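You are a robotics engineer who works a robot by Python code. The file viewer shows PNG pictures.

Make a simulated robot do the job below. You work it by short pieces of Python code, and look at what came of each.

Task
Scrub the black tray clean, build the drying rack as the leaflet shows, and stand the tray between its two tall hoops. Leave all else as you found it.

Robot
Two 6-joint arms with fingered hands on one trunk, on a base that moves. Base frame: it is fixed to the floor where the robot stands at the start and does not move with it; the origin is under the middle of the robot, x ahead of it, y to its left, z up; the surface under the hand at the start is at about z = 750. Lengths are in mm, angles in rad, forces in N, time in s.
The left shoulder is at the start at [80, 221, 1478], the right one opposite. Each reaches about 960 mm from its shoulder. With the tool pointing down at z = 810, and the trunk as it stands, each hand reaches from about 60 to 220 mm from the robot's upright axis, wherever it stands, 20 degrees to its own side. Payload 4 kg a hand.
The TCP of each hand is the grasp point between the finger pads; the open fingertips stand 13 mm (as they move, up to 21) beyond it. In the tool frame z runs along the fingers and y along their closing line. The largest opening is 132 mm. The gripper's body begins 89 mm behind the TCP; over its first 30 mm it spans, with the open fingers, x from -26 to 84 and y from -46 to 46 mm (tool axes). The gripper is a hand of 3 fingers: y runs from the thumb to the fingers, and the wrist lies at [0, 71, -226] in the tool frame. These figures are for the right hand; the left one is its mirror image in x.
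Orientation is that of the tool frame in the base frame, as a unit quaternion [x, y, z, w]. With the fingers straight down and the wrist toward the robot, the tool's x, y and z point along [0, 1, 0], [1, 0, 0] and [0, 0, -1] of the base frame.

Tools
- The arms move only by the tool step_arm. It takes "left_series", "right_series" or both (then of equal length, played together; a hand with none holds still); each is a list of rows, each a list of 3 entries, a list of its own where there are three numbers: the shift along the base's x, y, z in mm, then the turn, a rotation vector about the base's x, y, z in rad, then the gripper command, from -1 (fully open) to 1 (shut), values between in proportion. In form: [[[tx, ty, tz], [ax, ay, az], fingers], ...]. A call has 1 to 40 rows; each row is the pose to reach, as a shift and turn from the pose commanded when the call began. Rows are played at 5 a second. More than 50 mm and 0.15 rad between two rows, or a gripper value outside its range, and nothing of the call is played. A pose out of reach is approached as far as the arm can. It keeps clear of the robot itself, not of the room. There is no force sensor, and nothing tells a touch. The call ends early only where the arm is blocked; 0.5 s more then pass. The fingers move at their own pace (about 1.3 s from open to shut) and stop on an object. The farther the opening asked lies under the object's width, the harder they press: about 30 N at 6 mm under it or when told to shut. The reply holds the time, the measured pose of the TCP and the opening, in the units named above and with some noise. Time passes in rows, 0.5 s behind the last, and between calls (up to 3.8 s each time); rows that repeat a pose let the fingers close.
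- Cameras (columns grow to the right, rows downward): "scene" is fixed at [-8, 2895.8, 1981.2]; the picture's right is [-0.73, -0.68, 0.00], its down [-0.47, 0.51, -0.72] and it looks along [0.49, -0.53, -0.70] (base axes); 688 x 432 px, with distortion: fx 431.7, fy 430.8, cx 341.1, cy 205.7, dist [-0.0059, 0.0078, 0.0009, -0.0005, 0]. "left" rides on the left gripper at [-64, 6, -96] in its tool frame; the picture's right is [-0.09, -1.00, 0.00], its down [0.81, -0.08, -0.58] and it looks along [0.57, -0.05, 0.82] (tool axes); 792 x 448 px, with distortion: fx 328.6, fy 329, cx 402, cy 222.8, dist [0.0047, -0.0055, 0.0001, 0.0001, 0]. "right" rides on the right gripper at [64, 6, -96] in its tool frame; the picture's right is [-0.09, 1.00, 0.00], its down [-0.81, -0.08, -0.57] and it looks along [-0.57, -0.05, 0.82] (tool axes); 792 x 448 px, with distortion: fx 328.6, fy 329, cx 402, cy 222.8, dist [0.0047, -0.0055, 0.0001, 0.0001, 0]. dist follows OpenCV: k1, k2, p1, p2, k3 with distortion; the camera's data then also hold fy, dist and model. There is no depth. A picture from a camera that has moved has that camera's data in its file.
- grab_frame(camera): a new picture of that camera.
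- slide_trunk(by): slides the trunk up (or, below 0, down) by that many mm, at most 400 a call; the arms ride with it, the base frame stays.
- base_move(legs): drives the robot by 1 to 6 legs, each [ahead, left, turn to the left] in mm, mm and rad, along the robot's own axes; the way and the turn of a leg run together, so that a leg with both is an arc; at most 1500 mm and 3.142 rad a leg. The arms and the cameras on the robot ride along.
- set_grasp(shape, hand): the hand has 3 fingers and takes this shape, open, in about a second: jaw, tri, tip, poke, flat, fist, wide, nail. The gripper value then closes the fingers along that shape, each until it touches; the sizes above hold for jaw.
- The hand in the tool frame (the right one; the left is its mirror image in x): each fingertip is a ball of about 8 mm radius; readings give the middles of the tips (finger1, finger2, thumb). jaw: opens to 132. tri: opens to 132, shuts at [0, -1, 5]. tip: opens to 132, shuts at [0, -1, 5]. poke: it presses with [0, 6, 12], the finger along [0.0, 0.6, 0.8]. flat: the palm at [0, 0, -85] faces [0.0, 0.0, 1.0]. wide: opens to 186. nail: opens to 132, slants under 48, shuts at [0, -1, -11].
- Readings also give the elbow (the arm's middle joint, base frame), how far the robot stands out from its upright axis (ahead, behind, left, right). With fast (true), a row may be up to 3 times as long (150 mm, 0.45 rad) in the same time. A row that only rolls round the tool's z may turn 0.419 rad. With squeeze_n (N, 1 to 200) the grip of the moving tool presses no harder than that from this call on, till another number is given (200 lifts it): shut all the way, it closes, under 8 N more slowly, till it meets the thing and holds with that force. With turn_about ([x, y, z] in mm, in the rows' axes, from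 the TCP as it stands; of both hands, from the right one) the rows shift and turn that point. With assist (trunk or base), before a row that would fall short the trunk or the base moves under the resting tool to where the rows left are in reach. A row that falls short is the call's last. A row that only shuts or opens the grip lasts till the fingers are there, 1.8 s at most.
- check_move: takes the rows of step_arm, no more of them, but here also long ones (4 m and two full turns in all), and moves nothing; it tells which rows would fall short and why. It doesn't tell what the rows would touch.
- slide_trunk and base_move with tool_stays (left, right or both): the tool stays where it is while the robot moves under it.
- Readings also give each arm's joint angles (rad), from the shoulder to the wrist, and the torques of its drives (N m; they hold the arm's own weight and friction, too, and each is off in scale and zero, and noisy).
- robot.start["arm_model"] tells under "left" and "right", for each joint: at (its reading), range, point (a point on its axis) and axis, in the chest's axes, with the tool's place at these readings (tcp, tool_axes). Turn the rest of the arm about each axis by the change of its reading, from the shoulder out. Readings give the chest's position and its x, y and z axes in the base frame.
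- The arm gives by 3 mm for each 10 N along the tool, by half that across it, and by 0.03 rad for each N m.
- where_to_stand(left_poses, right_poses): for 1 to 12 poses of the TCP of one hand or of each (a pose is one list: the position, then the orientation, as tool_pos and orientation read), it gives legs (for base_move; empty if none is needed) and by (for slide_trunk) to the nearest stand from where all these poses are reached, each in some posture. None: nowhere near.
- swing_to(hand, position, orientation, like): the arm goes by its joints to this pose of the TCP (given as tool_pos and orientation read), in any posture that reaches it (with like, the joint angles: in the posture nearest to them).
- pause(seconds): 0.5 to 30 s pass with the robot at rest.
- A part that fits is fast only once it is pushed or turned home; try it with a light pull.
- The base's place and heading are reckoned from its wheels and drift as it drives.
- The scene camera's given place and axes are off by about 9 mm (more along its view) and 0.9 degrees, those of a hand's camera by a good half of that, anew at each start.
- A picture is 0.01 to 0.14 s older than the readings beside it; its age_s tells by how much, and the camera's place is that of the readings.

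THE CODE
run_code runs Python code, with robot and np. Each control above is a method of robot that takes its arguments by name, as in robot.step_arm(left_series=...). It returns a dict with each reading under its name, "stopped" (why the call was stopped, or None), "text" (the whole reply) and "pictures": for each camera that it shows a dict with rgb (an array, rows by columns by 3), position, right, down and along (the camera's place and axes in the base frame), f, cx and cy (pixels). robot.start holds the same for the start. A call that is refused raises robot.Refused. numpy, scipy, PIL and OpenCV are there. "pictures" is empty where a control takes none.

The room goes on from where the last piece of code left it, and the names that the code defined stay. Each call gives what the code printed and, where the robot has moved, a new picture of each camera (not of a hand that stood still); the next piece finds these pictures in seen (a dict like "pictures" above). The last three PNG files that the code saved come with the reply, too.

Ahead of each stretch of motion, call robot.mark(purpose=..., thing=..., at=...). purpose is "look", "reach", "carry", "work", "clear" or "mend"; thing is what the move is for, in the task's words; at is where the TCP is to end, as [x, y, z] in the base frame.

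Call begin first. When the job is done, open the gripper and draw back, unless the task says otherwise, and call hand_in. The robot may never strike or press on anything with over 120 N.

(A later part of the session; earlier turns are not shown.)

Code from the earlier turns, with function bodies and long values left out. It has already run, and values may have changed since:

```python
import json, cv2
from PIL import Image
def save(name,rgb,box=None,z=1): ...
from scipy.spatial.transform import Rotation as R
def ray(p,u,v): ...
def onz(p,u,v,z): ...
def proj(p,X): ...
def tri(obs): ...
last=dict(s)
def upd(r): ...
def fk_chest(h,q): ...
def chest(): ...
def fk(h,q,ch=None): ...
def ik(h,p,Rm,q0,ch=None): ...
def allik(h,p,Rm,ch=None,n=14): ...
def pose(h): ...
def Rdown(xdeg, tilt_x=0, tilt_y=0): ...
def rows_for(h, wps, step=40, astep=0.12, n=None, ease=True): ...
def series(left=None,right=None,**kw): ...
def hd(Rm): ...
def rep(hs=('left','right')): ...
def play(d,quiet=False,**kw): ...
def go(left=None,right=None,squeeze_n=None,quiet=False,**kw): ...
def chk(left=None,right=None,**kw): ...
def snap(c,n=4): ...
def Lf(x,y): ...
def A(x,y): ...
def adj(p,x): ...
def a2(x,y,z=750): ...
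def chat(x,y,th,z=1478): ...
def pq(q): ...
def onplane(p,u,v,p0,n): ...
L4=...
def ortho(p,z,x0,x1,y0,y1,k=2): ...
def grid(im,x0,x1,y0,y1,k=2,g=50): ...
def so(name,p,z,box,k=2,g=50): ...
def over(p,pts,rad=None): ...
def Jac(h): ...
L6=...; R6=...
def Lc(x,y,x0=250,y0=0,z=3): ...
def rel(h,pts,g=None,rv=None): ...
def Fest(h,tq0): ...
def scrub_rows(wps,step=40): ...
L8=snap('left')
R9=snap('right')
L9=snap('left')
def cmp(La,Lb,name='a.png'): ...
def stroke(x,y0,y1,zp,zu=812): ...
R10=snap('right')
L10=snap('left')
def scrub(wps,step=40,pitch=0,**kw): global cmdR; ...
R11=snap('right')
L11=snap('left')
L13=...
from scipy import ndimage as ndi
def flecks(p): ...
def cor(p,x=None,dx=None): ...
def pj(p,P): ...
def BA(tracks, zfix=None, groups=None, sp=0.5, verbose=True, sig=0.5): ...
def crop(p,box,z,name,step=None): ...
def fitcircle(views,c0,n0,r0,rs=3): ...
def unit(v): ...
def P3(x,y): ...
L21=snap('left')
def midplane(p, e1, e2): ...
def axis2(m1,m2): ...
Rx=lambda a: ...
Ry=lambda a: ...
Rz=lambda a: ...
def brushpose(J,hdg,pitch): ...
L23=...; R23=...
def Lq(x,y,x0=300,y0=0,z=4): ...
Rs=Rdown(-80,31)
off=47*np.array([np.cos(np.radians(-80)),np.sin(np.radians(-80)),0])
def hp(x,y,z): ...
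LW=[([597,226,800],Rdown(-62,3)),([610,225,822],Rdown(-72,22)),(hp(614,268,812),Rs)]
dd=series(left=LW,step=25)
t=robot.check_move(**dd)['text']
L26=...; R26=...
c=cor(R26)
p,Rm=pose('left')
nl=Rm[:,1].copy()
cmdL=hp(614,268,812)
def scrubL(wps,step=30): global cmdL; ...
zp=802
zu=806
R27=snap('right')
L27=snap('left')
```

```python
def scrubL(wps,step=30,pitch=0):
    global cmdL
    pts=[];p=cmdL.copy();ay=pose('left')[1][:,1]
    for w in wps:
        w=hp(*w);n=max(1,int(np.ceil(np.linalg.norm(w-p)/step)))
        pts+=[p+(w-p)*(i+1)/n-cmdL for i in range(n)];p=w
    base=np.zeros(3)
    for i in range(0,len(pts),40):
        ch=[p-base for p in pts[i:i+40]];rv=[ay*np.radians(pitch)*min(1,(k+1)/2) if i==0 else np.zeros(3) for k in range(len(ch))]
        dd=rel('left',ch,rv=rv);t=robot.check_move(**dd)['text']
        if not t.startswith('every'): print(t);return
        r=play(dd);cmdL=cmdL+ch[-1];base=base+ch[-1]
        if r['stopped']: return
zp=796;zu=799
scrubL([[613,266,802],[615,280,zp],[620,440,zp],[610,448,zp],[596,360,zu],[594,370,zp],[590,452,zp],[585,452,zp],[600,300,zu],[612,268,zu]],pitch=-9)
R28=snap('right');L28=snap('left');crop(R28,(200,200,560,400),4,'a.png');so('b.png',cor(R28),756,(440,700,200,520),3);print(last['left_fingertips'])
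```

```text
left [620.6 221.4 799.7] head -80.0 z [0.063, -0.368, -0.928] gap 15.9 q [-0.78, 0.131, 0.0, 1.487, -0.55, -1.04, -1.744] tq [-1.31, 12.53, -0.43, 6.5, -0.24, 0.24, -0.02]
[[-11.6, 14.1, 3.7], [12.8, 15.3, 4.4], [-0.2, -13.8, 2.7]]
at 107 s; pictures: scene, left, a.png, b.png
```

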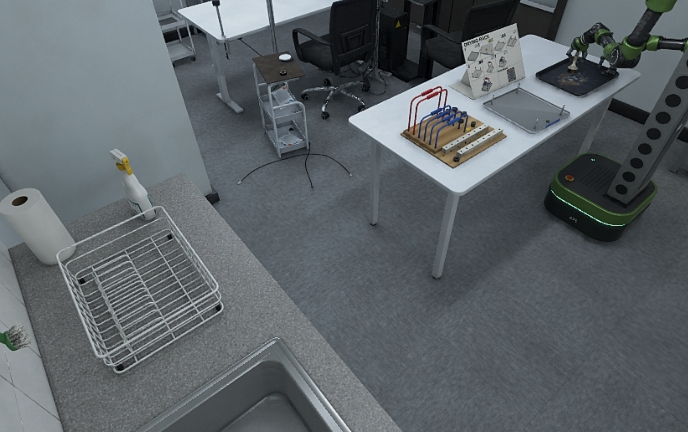

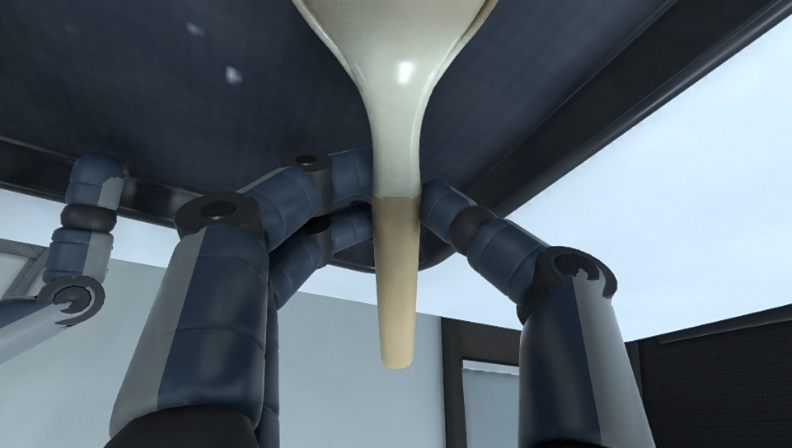

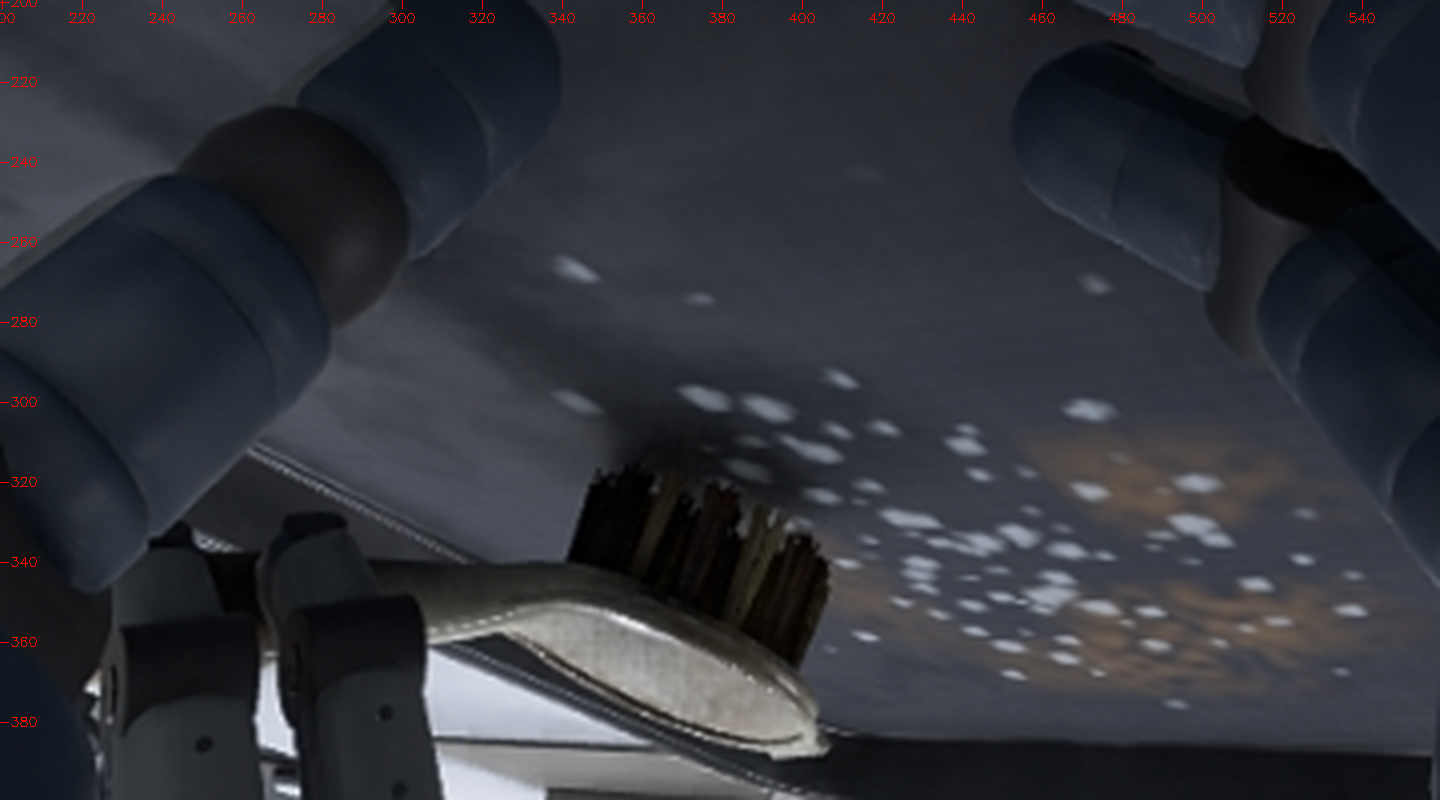

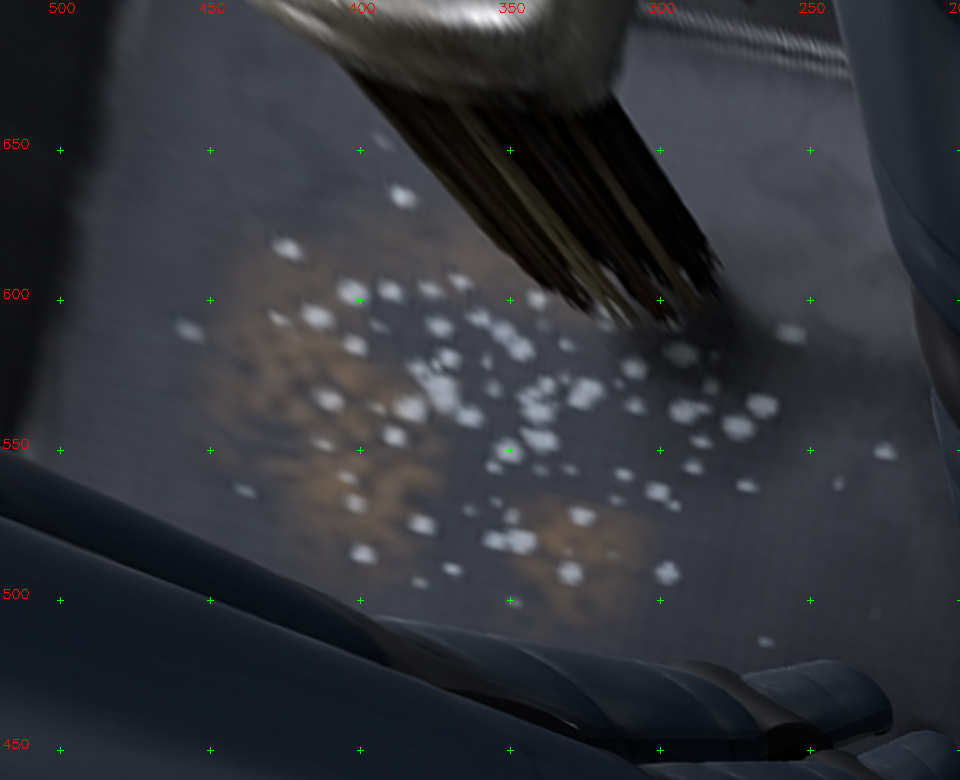

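```python
tq0=np.array(last['left_joint torques'])
scrubL([[613,270,794],[614,275,790]])
print(Fest('left',tq0),Jac('left')[2])
R29=snap('right');L29=snap('left');crop(R29,(200,200,560,400),4,'a.png');print(last['left_fingertips'])
```

```text
left [623.2 228.5 791.4] head -80.0 z [0.063, -0.368, -0.928] gap 15.9 q [-0.77, 0.122, 0.0, 1.475, -0.55, -1.018, -1.744] tq [0.29, 9.72, -0.49, 5.61, -0.11, 0.07, -0.06]
(array([ 0.17, -3.98,  0.87]), array([-878.29,    5.27,    1.98,    5.04,    1.86,    1.19])) [ 0.    0.53  0.45 -0.03  0.09  0.03]
[[-11.6, 14.1, 3.7], [12.8, 15.3, 4.4], [-0.2, -13.8, 2.7]]
at 108 s; pictures: scene, left, a.png
```

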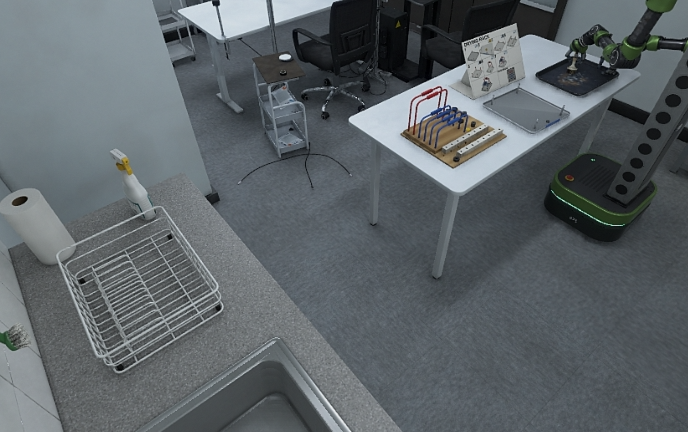

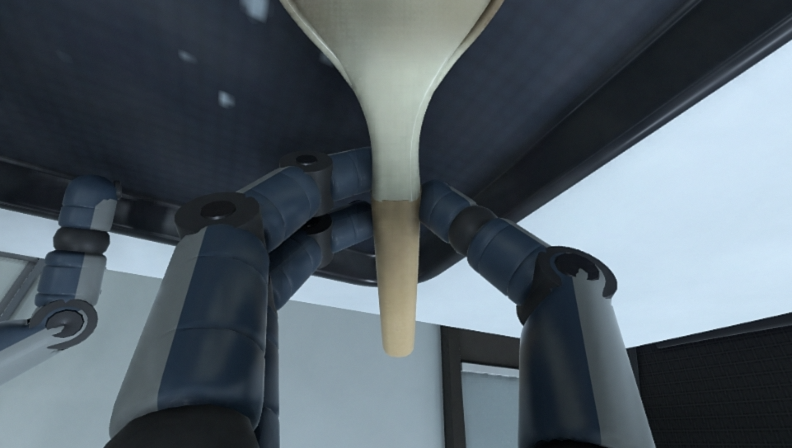

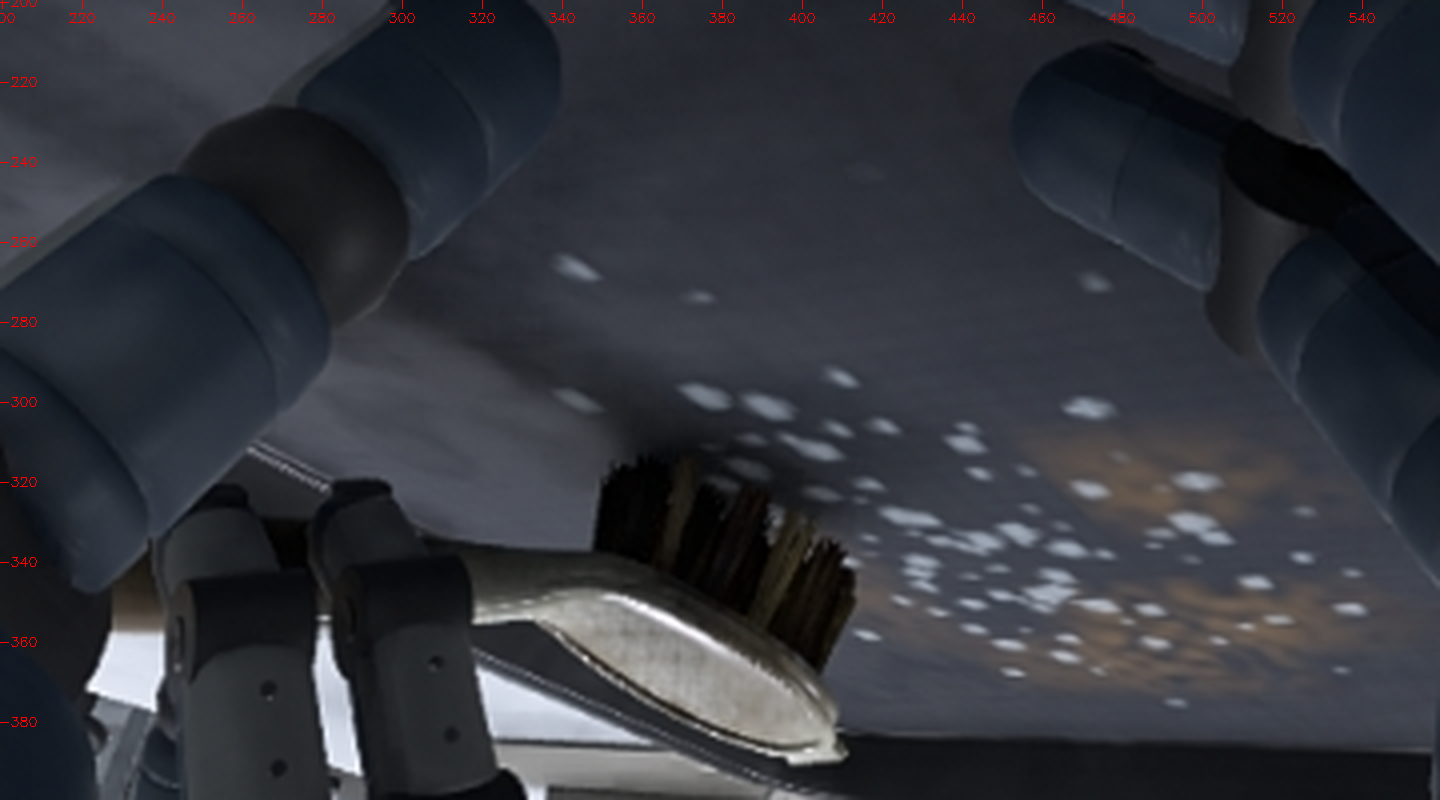

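```python
zp=789;zu=793
scrubL([[618,438,zp],[610,446,zp],[596,360,zu],[594,370,zp],[590,450,zp],[585,450,zp],[600,300,zu],[612,268,zu]])
R30=snap('right');L30=snap('left');crop(R30,(200,200,560,400),4,'a.png');so('b.png',cor(R30),756,(440,700,200,520),3);print(last['left_fingertips'])
```

```text
left [620.7 221.2 793.8] head -80.0 z [0.064, -0.369, -0.927] gap 15.8 q [-0.78, 0.133, 0.0, 1.468, -0.557, -1.025, -1.733] tq [-0.99, 12.68, -0.21, 7.22, -0.18, 0.37, 0.02]
[[-11.6, 14.1, 3.7], [12.8, 15.3, 4.4], [-0.2, -13.8, 2.7]]
at 114 s; pictures: scene, left, a.png, b.png
```

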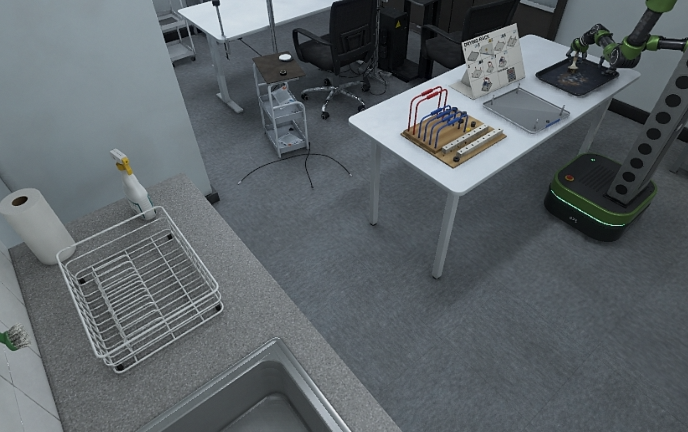

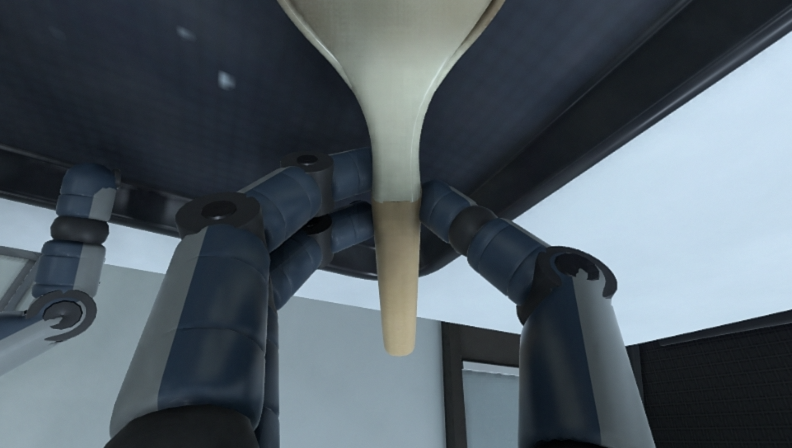

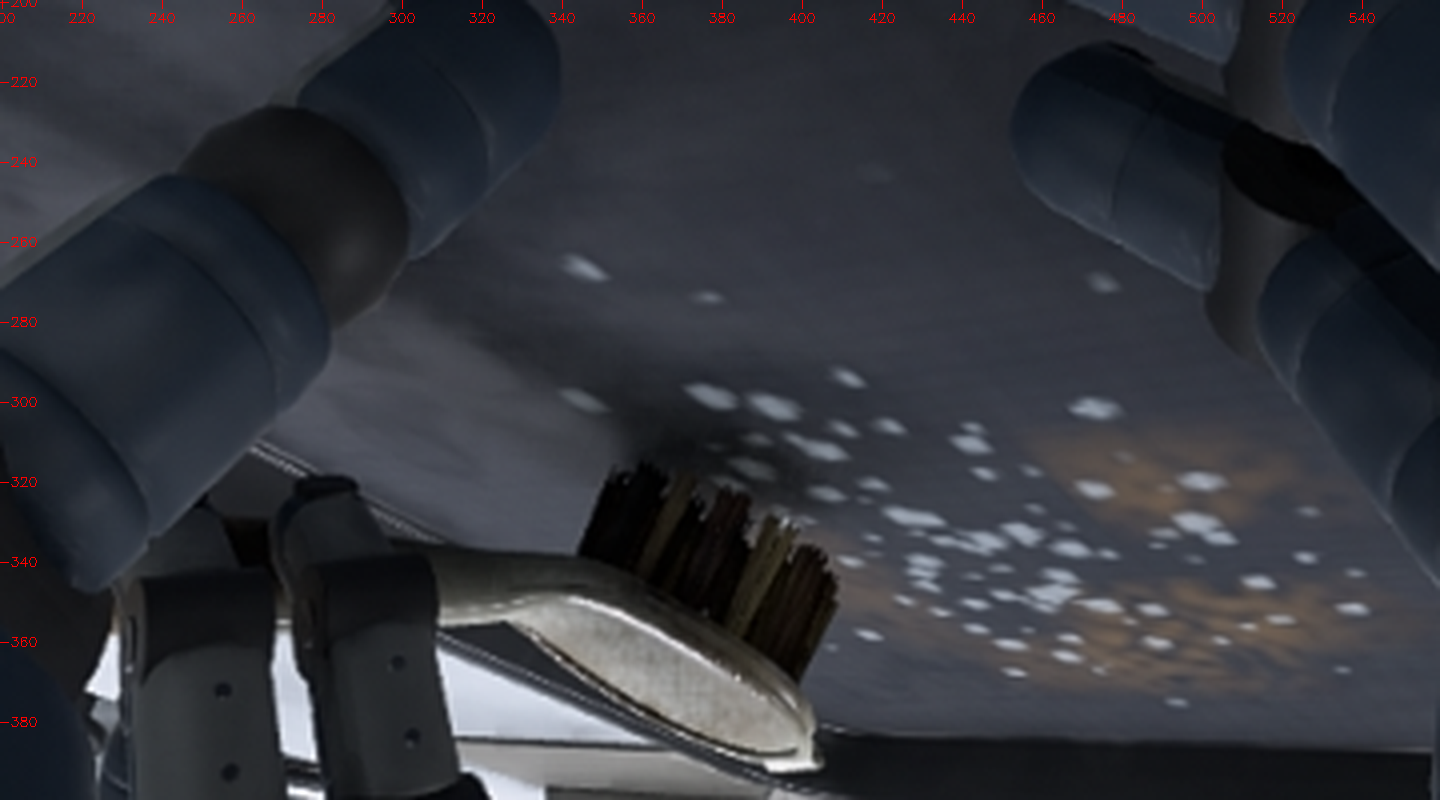

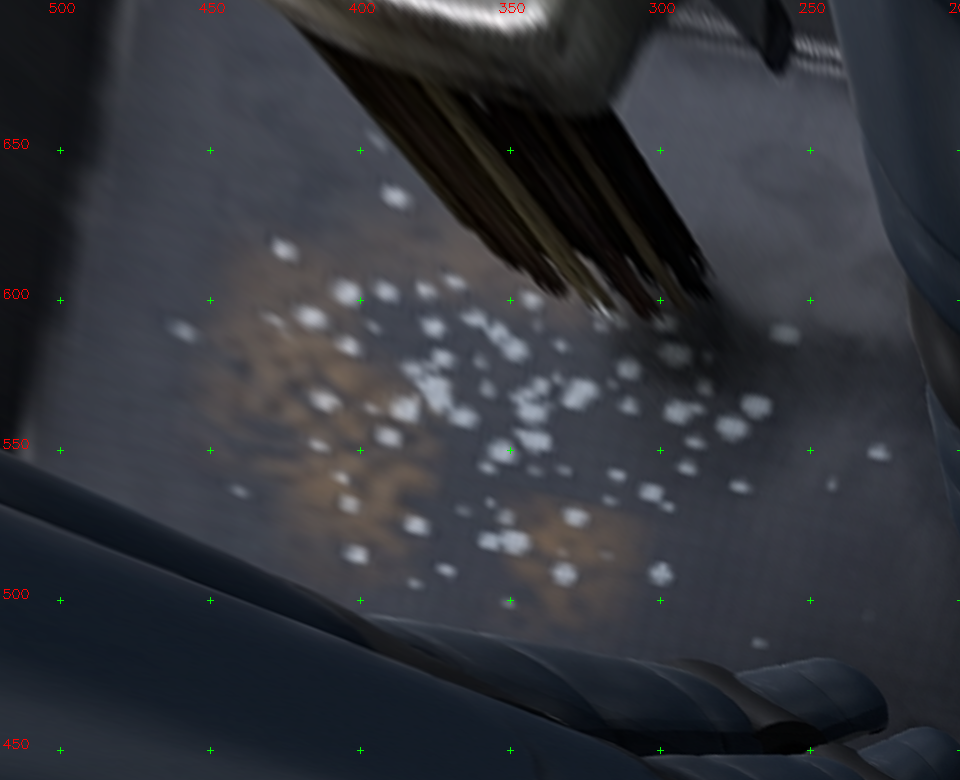

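```python
bx=(470,670,230,480);k_=3
def omap(p): return ortho(cor(p),756,*bx,k_).astype(np.float32)
ref=omap(L4)
def white(im): 
    b=cv2.GaussianBlur(im[...,2],(0,0),1.5);return np.clip(b-ndi.grey_opening(b,size=(45,45))-15,0,60).astype(np.float32)
def aligned(p):
    im=omap(p);W=np.eye(3,dtype=np.float32)
    a,b=white(ref),white(im)
    m=np.zeros(a.shape,np.uint8);m[180:500,60:650]=1
    try:
        W2=np.eye(2,3,dtype=np.float32)
        for s_ in(10,5):
            _,W2=cv2.findTransformECC(cv2.GaussianBlur(a,(0,0),s_),cv2.GaussianBlur(b,(0,0),s_),W2,cv2.MOTION_AFFINE,(3,100,1e-5),m,1)
        return cv2.warpAffine(im,W2,(im.shape[1],im.shape[0]),flags=cv2.INTER_LINEAR|cv2.WARP_INVERSE_MAP)
    except Exception as ex: print('fail');return im
def brown(im):
    im=cv2.GaussianBlur(im,(0,0),2);r=(im[...,0]+5)/(im[...,2]+5);bg=np.median(r[20:100,20:100]) if False else np.percentile(r[150:520,50:700],25)
    return np.clip((r/bg-1)*300+30,0,255).astype(np.uint8)
ims=[]
for nm,p in dict(L4=L4,L9=L9,L10=L10,L11=L11,R23=R23,R26=R26,R27=R27,R28=R28,R30=R30).items():
    b=cv2.applyColorMap(brown(aligned(p)),cv2.COLORMAP_JET)[...,::-1].copy();b=grid(b,*bx,k_);cv2.putText(b,nm,(600,580),0,1.3,(255,255,255),2);ims.append(b)
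Image.fromarray(np.vstack([np.hstack(ims[i:i+3]) for i in(0,3,6)])).resize((1650,1320)).save('a.png')
```

```text
at 114 s; pictures: a.png
```

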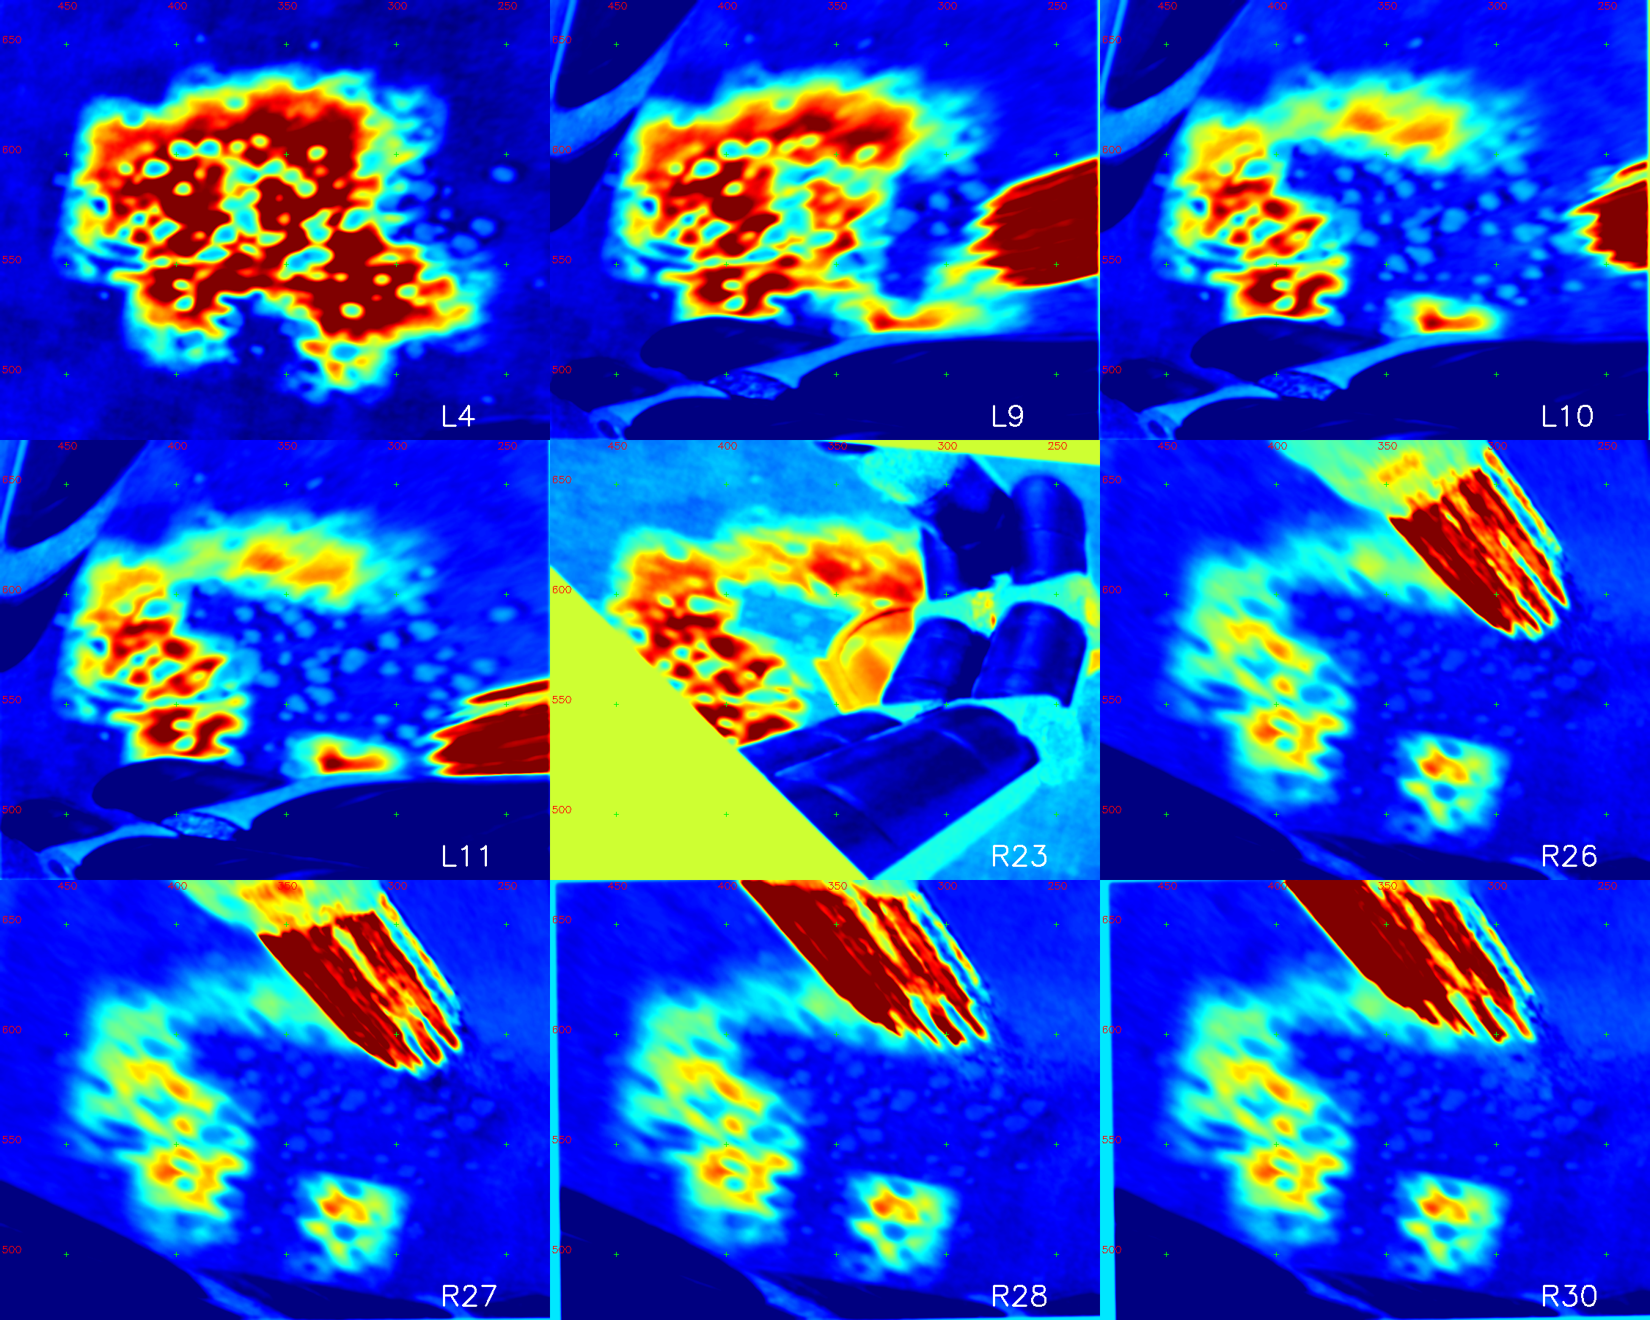

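```python
ims=[]
for nm,p,cx in(('L6',L6,330),('L8',L8,312),('L9',L9,312),('L10',L10,315),('L11',L11,290),('L13',L13,370),('L21',L21,360),('L23',L23,320)):
    a=p['rgb'][255:375,cx-55:cx+55][::-1,::-1].astype(float);a=(255*(a/255)**.7).astype(np.uint8)
    a=cv2.resize(a,None,fx=4,fy=4,interpolation=cv2.INTER_CUBIC);cv2.putText(a,nm,(5,25),0,.9,(255,0,0),2);ims.append(a)
Image.fromarray(np.vstack([np.hstack(ims[:4]),np.hstack(ims[4:])])).save('a.png')
for nm,pr,pl,tabr,jr in(('6',R6,L6,(438,399),(403,245)),('9',R9,L9,(438,426),(401,245)),('10',R10,L10,(437,414),(401,245)),('11',R11,L11,(436,438),(401,244))):
    c=cor(pr);Rm=pr['tR'];Jw=pr['tp']+Rm@[-10,1,1.5]
    o,d_=ray(c,*tabr);t=np.linspace(80,260,1801);P=o+t[:,None]*d_;k=np.argmin(abs(np.linalg.norm(P-Jw,axis=1)-100.5));v=P[k]-Jw
    print(nm,P[k],'junction->tab angle',np.degrees(np.arctan2(v[2],np.hypot(v[0],v[1]))))
print('lying',np.degrees(np.arctan2(810.2-774,np.hypot(591.9-571,365.6-273))),np.linalg.norm([591.9-571,365.6-273,810.2-774]))
for nm,pr,pl,uv in(('26',R26,L26,(399,365)),('27',R27,L27,(401,371)),('28',R28,L28,(399,387)),('29',R29,L29,(403,388)),('30',R30,L30,(398,391))):
    Jw=pl['tp']+pl['tR']@[-7,1,1.5];P=onplane(cor(pr),*uv,Jw,pl['tR'][:,1]);v=P-Jw
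    print(nm,P,np.linalg.norm(v),np.degrees(np.arctan2(v[2],np.hypot(v[0],v[1]))))
```

```text
6 [560.78 358.71 803.62] junction->tab angle -19.32616175503353
9 [563.36 302.11 783.64] junction->tab angle -10.894593404607011
10 [570.67 277.44 779.45] junction->tab angle -15.678876450994077
11 [532.08 295.8  783.4 ] junction->tab angle -13.173409988426048
lying 20.873673221682367 101.59729327103162
26 [601.12 331.59 778.44] 110.07062100343317 -15.410240626416313
27 [600.03 333.47 782.35] 110.00059167216557 -9.917927333530512
28 [599.89 333.31 794.85] 107.87403637250924 -0.44770214439792083
29 [602.45 340.71 794.19] 108.38650213506372 3.5919012099870704
30 [599.83 333.89 798.56] 109.02783777955874 4.6133724629342225
at 114 s; pictures: a.png
```

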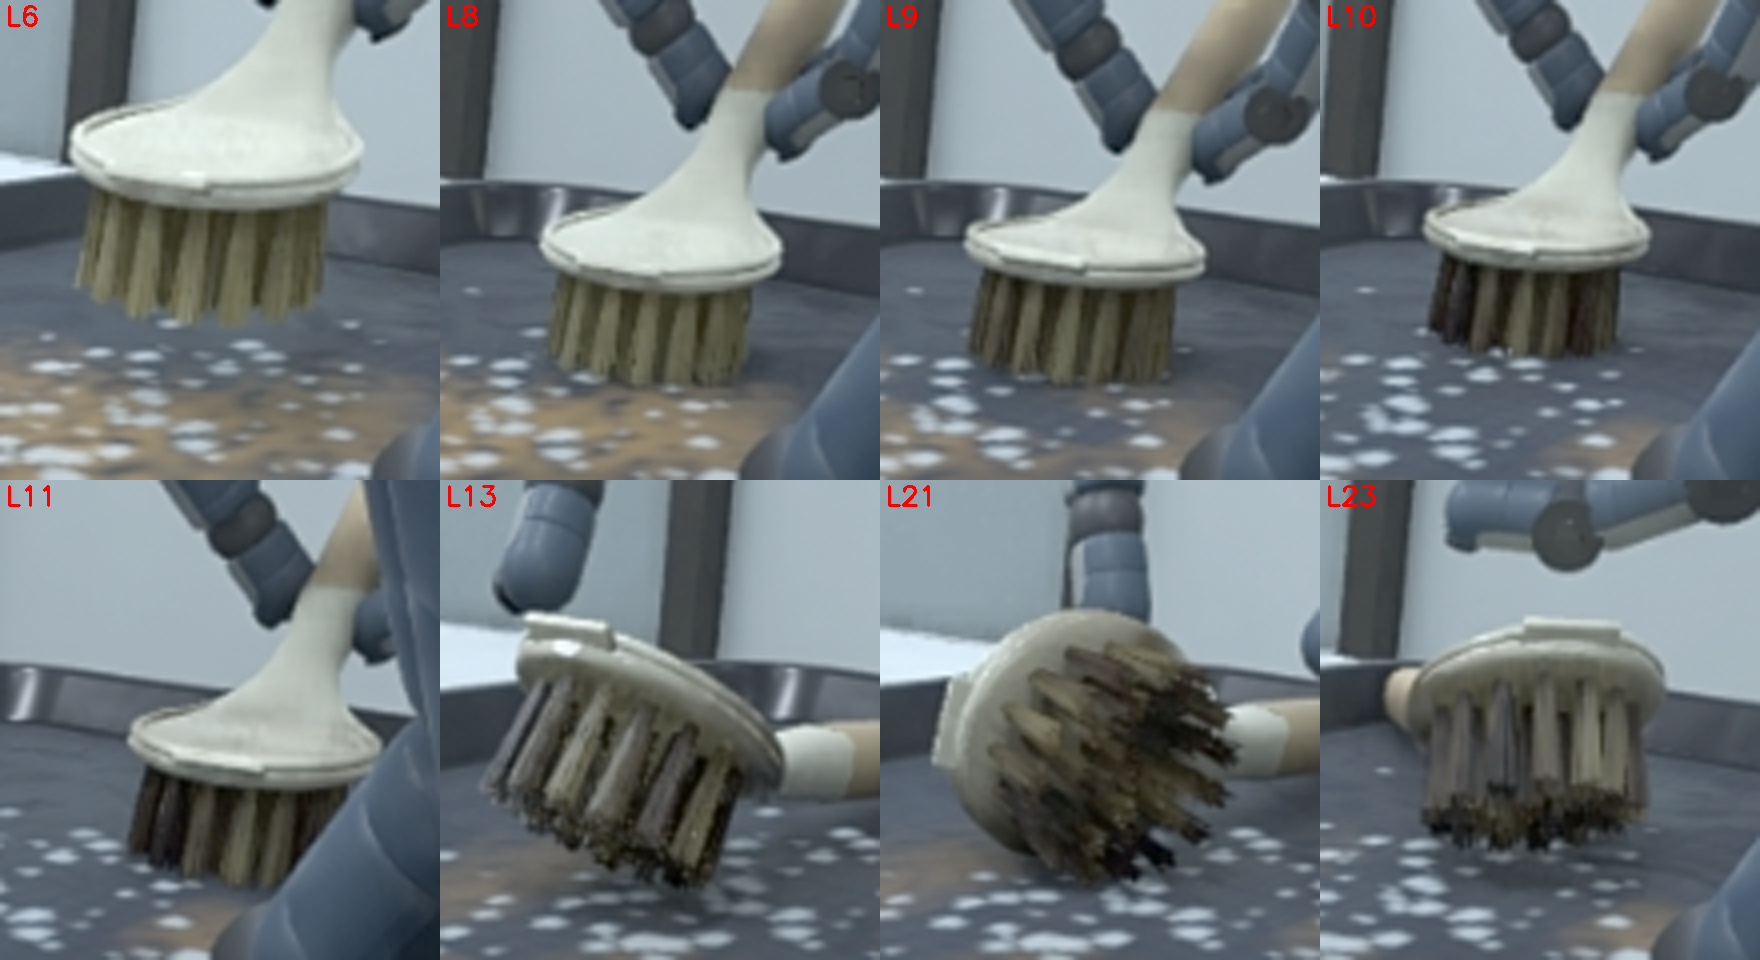

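```python
def shift(pa,pb,box):
    a=pa['rgb'][box[1]:box[3],box[0]:box[2]].astype(np.float32).mean(2);b=pb['rgb'][box[1]:box[3],box[0]:box[2]].astype(np.float32).mean(2)
    _,W=cv2.findTransformECC(a,b,np.eye(2,3,dtype=np.float32),cv2.MOTION_TRANSLATION,(3,200,1e-6),None,5);return W[:,2]
for p in(R27,R28,R30): print('bg',shift(R26,p,(400,395,560,445)),shift(R26,p,(0,320,70,440)),'flecks',shift(R26,p,(430,295,540,375)))
for p in(L9,L10,L11): print('bg',shift(L6,p,(680,230,790,330)),'flecks',shift(L6,p,(400,205,480,265)))
print(robot.check_move(left_series=[[[0,0,0],[0,0,0],1]])['text'])
```

```text
bg [-0.05  0.14] [ 0.09 -0.81] flecks [2.14 0.63]
bg [0.   0.65] [19.47  3.91] flecks [3.13 1.65]
bg [-0.14  0.11] [0.66 0.38] flecks [3.92 1.2 ]
bg [ 0.73 -2.85] flecks [-0.28 -1.83]
bg [ 1.23 -2.6 ] flecks [ 0.09 -1.81]
bg [ 1.46 -2.61] flecks [ 0.51 -2.14]
every row is in reach
left fingertips at the last pose, as now bent (base frame): [[605.0, 229.0, 785.0], [608.0, 207.0, 794.0], [635.0, 223.0, 791.0]]
at 114 s; pictures: scene
```

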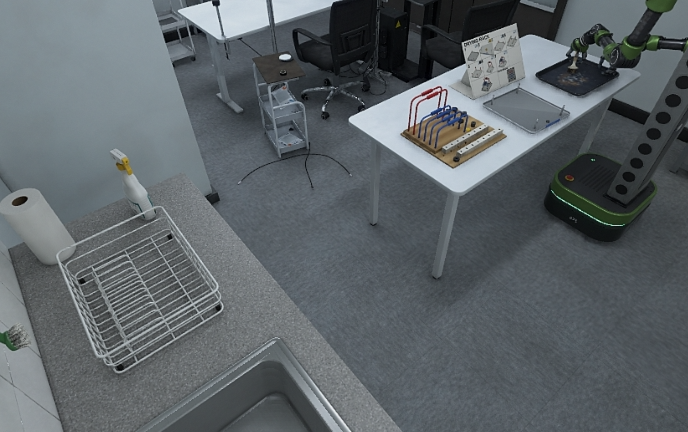

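```python
RL=Rdown(-106,43);pL=np.array([592,232,826.])
hdir=RL@np.array([np.cos(np.radians(8)),0,np.sin(np.radians(8))]);gR=pL+RL@[0,1,2.5]+hdir*86
RR=Rdown(-106,20);print(hdir,gR)
LW=[([618,223,806],None),([606,228,818],Rdown(-94,32)),(pL,RL)]
RW=[([466,188,830],None,.4),([475,180,915],Rdown(-115,5),.3),(gR-RR[:,2]*38,RR,.3)]
dd=series(left=LW,right=RW,step=30); t=robot.check_move(**dd)['text']; print(t)
for sh in([30,0,-20],[-90,20,-20],[30,150,-20],[-70,150,-20]):
    print(sh,pq(ik('right',gR+sh,RR,[-.4,-.2,0,1.9,-.5,-1.2,-2.5])[0]),pq(ik('left',pL+sh,RL,last['left_joint angles'])[0]))
if t.startswith('every'):
    robot.mark(purpose='mend',thing='brush',at=list(gR))
    play(dd);R31=snap('right');L31=snap('left')
```

```text
[-0.23 -0.79  0.57] [571.15 162.92 873.5 ]
every row is in reach
left fingertips at the last pose, as now bent (base frame): [[580.0, 242.0, 815.0], [575.0, 226.0, 831.0], [605.0, 227.0, 824.0]]
right fingertips at the last pose, as now bent (base frame): [[545.0, 169.0, 905.0], [550.0, 191.0, 897.0], [602.0, 165.0, 903.0]]
[30, 0, -20] [-0.32, -0.08, 1.89, -0.56, -1.28, -2.82] [-0.49, 0.05, 1.47, 0.46, -0.62, -2.74]
[-90, 20, -20] [-0.48, -0.39, 2.15, -0.64, -1.34, -2.66] [-0.68, -0.22, 1.75, 0.2, -0.56, -2.41]
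[30, 150, -20] [-0.7, 0.06, 1.74, -0.71, -1.49, -2.51] [-0.17, -0.14, 1.72, 0.63, -0.84, -3.0]
[-70, 150, -20] [-0.86, -0.16, 1.97, -0.75, -1.6, -2.4] [-0.27, -0.38, 1.89, 0.64, -0.73, -3.0]
left [592.5 232.1 824.1] head -105.7 z [-0.183, -0.659, -0.729] gap 15.8 q [-0.545, -0.03, 0.0, 1.618, 0.347, -0.653, -2.595] tq [-0.79, 9.56, -0.25, 7.03, 0.62, 0.45, 0.05]
right [574.5 174.5 907.4] head -106.0 z [-0.093, -0.329, -0.94] gap 45.1 q [-0.365, -0.129, 0.0, 2.1, -0.567, -1.435, -2.862] tq [0.15, 8.26, 0.33, 10.59, -0.37, 0.42, -0.26]
at 117 s; pictures: scene, right, left
```

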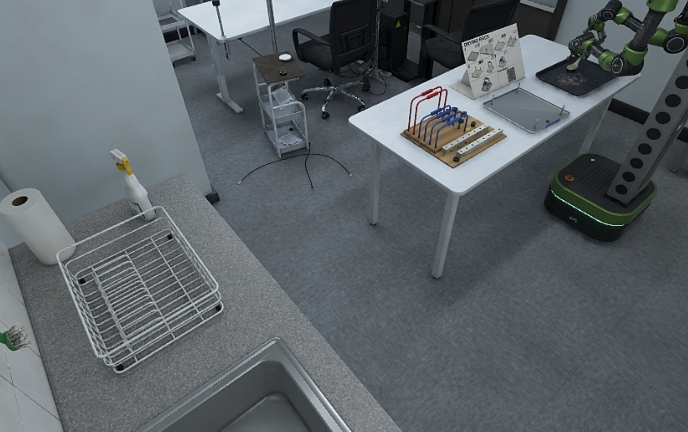

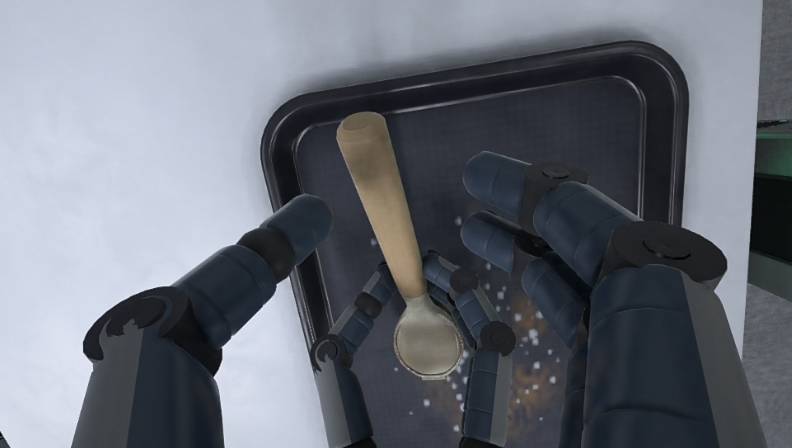

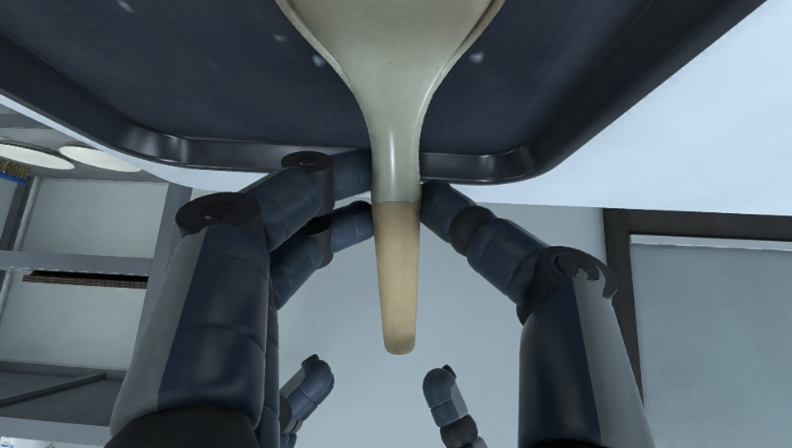

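```python
cR,cL=cor(R31),cor(L31)
E,er=tri([(cR,360,122),(cL,399,345)]);Jn,er2=tri([(cR,416,296),(cL,396,200)]);Tb=onz(cR,435,378,800)
print(E,er,Jn,er2,np.linalg.norm(E-Jn));hd_=unit(E-Jn);print(hd_,np.degrees(np.arcsin(hd_[2])))
G=E-hd_*25;print('grip',G,R31['tR'].T@(G-R31['tp']),R31['tR'].T@hd_)
o,d_=ray(cR,435,378);t=np.linspace(80,400,3201);P=o+t[:,None]*d_;k=np.argmin(abs(np.linalg.norm(P-Jn,axis=1)-101)+(t<250)*99);print('tab',P[k],np.degrees(np.arcsin((P[k]-Jn)[2]/101)))
head0=Jn-hd_*0;hh=unit([-hd_[0],-hd_[1],0]);head0=np.array([*(Jn+hh*68)[:2],0]);print('head',head0)
gR=G-R31['tR'][:,2]*2
def both(hx,hy,dyaw,dz=0):
    Rr=Rz(dyaw);f=lambda p:np.array([hx,hy,dz])+Rr@(p-head0)
    return (f(L31['tp']),Rr@L31['tR']),(f(gR),Rr@R31['tR'])
for hx,hy in((620,290),(620,370),(610,440),(560,440),(520,400),(510,300)):
    out=[]
    for dy in(0,7,14,21):
        l,r=both(hx,hy,dy,-20);a,e1=ik('left',*l,last['left_joint angles']);b,e2=ik('right',*r,last['right_joint angles']);out.append((dy,round(a[6],2),round(b[6],2),round(e1+e2)))
    print(hx,hy,[tuple(map(float,o)) for o in out])
```

```text
[575.93 138.46 891.09] [np.float64(0.22857045639025697), np.float64(0.22857045639025414)] [592.42 242.71 828.05] [np.float64(0.14781471534848575), np.float64(0.1478147153484412)] 122.93284826326068
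[-0.13 -0.85  0.51] 30.849957989395598
grip [579.28 159.66 878.27] [ 2.22 -8.64 31.81] [ 0.98 -0.11 -0.19]
tab [609.68 334.75 790.33] -21.933336188676748
head [603.04 309.87   0.  ]
620 290 [(0.0, -2.63, -2.88, 0.0), (7.0, -2.36, -3.0, 3.0), (14.0, -2.07, -3.0, 28.0), (21.0, -1.79, -3.0, 53.0)]
620 370 [(0.0, -2.89, -2.69, 0.0), (7.0, -2.66, -2.82, 0.0), (14.0, -2.4, -2.95, 0.0), (21.0, -2.1, -3.0, 15.0)]
610 440 [(0.0, -3.0, -2.55, 13.0), (7.0, -2.93, -2.66, 0.0), (14.0, -2.71, -2.78, 0.0), (21.0, -2.44, -2.91, 0.0)]
560 440 [(0.0, -3.0, -2.5, 5.0), (7.0, -2.85, -2.61, 0.0), (14.0, -2.59, -2.73, 0.0), (21.0, -2.27, -2.86, 0.0)]
520 400 [(0.0, -2.77, -2.52, 0.0), (7.0, -2.49, -2.64, 0.0), (14.0, -2.15, -2.77, 0.0), (21.0, -1.81, -2.9, 0.0)]
510 300 [(0.0, -2.25, -2.78, 0.0), (7.0, -1.95, -2.93, 0.0), (14.0, -1.67, -3.0, 11.0), (21.0, -1.43, -3.0, 34.0)]
at 117 s; pictures: none, as the robot has not moved
```

```python
RR=Rdown(-103.5,21);gR=G-RR[:,2]*2.3
go(right=[(gR,RR,.45)],step=14)
play(rel('right',[[0,0,0]]*2,g=[.65,1]));print(last['right_fingertips'],last['left_fingertips']);rep(['left'])
R32=snap('right');L32=snap('left')
```

```text
right [578.8 160.1 878.9] head -103.6 z [-0.083, -0.346, -0.935] gap 35.8 q [-0.323, -0.147, 0.0, 2.032, -0.546, -1.325, -2.894] tq [-0.14, 8.04, 0.46, 10.19, -0.33, 0.39, -0.26]
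right [578.7 159.9 878.6] head -103.5 z [-0.086, -0.345, -0.935] gap 16.7 q [-0.321, -0.147, 0.0, 2.03, -0.545, -1.326, -2.896] tq [-0.35, 9.42, 0.33, 10.43, -0.37, 0.34, -0.24]
[[11.9, 14.4, 5.0], [-11.7, 15.4, 4.7], [0.5, -14.5, 2.6]] [[-11.6, 14.1, 3.7], [12.8, 15.3, 4.4], [-0.2, -13.8, 2.7]]
left [592.5 231.9 824.4] head -105.8 z [-0.18, -0.661, -0.728] gap 15.8 q [-0.545, -0.03, 0.0, 1.618, 0.347, -0.649, -2.597] tq [-0.95, 8.69, -0.15, 6.58, 0.58, 0.49, -0.01]
at 120 s; pictures: scene, right
```

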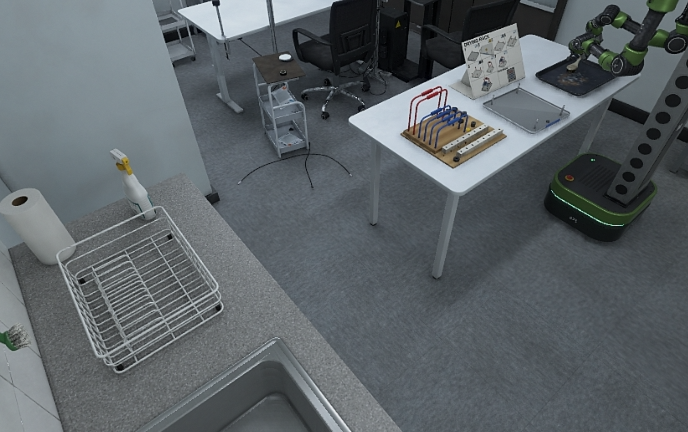

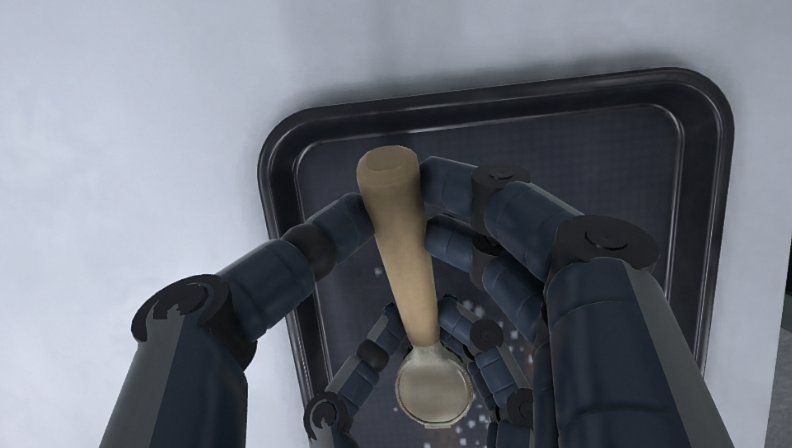

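```python
B0={'left':pose('left'),'right':pose('right')};st=np.array([head0[0],head0[1],0.])
def yawof(y): return float(np.interp(y,[320,430],[0,10]))
def bpose(h,s_):
    Rr=Rz(yawof(s_[1]));return np.array(s_)+Rr@(B0[h][0]-head0),Rr@B0[h][1]
def scrub2(wps,step=28):
    global st
    pts=[];p=st.copy()
    for w in wps:
        w=np.array(w,float);n=max(1,int(np.ceil(np.linalg.norm(w-p)/step)));pts+=[p+(w-p)*(i+1)/n for i in range(n)];p=w
    for i in range(0,len(pts),40):
        dd={}
        for h in('left','right'):
            p0,R0_=bpose(h,st)
            dd[h+'_series']=[[list(map(float,bpose(h,s_)[0]-p0)),list(map(float,R.from_matrix(bpose(h,s_)[1]@R0_.T).as_rotvec())),1.0] for s_ in pts[i:i+40]]
        t=robot.check_move(**dd)['text']
        if not t.startswith('every'): print(t);return
        r=play(dd);st=pts[i:i+40][-1]
        if r['stopped']: return
robot.mark(purpose='work',thing='black tray',at=list(bpose('left',[610,300,-22])[0]))
dz=-22
scrub2([[612,298,-12],[615,302,dz],[616,422,dz],[590,430,dz],[600,330,dz],[612,300,dz]])
R33=snap('right');L33=snap('left');S33=snap('scene');print(last['right_fingertips'],last['left_fingertips'])
so('a.png',cor(R33),756,(440,700,200,520),3);save('b.png',S33['rgb'],(530,40,630,100),10)
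```

```text
left [601.7 224.  806.5] head -106.2 z [-0.185, -0.658, -0.73] gap 15.9 q [-0.545, 0.012, 0.0, 1.515, 0.382, -0.595, -2.642] tq [-2.49, 8.34, -0.73, 3.29, 0.3, 0.09, -0.06]
right [585.9 148.9 855.8] head -103.4 z [-0.085, -0.343, -0.935] gap 16.7 q [-0.281, -0.14, 0.0, 1.955, -0.532, -1.248, -2.894] tq [-1.38, 11.62, 0.17, 11.93, -0.21, 0.68, -0.12]
[[11.9, 14.4, 5.0], [-11.7, 15.4, 4.7], [0.5, -14.5, 2.6]] [[-11.4, 13.2, 4.2], [12.8, 15.3, 4.4], [0.0, -12.6, 3.3]]
at 124 s; pictures: scene, right, left, a.png, b.png
```

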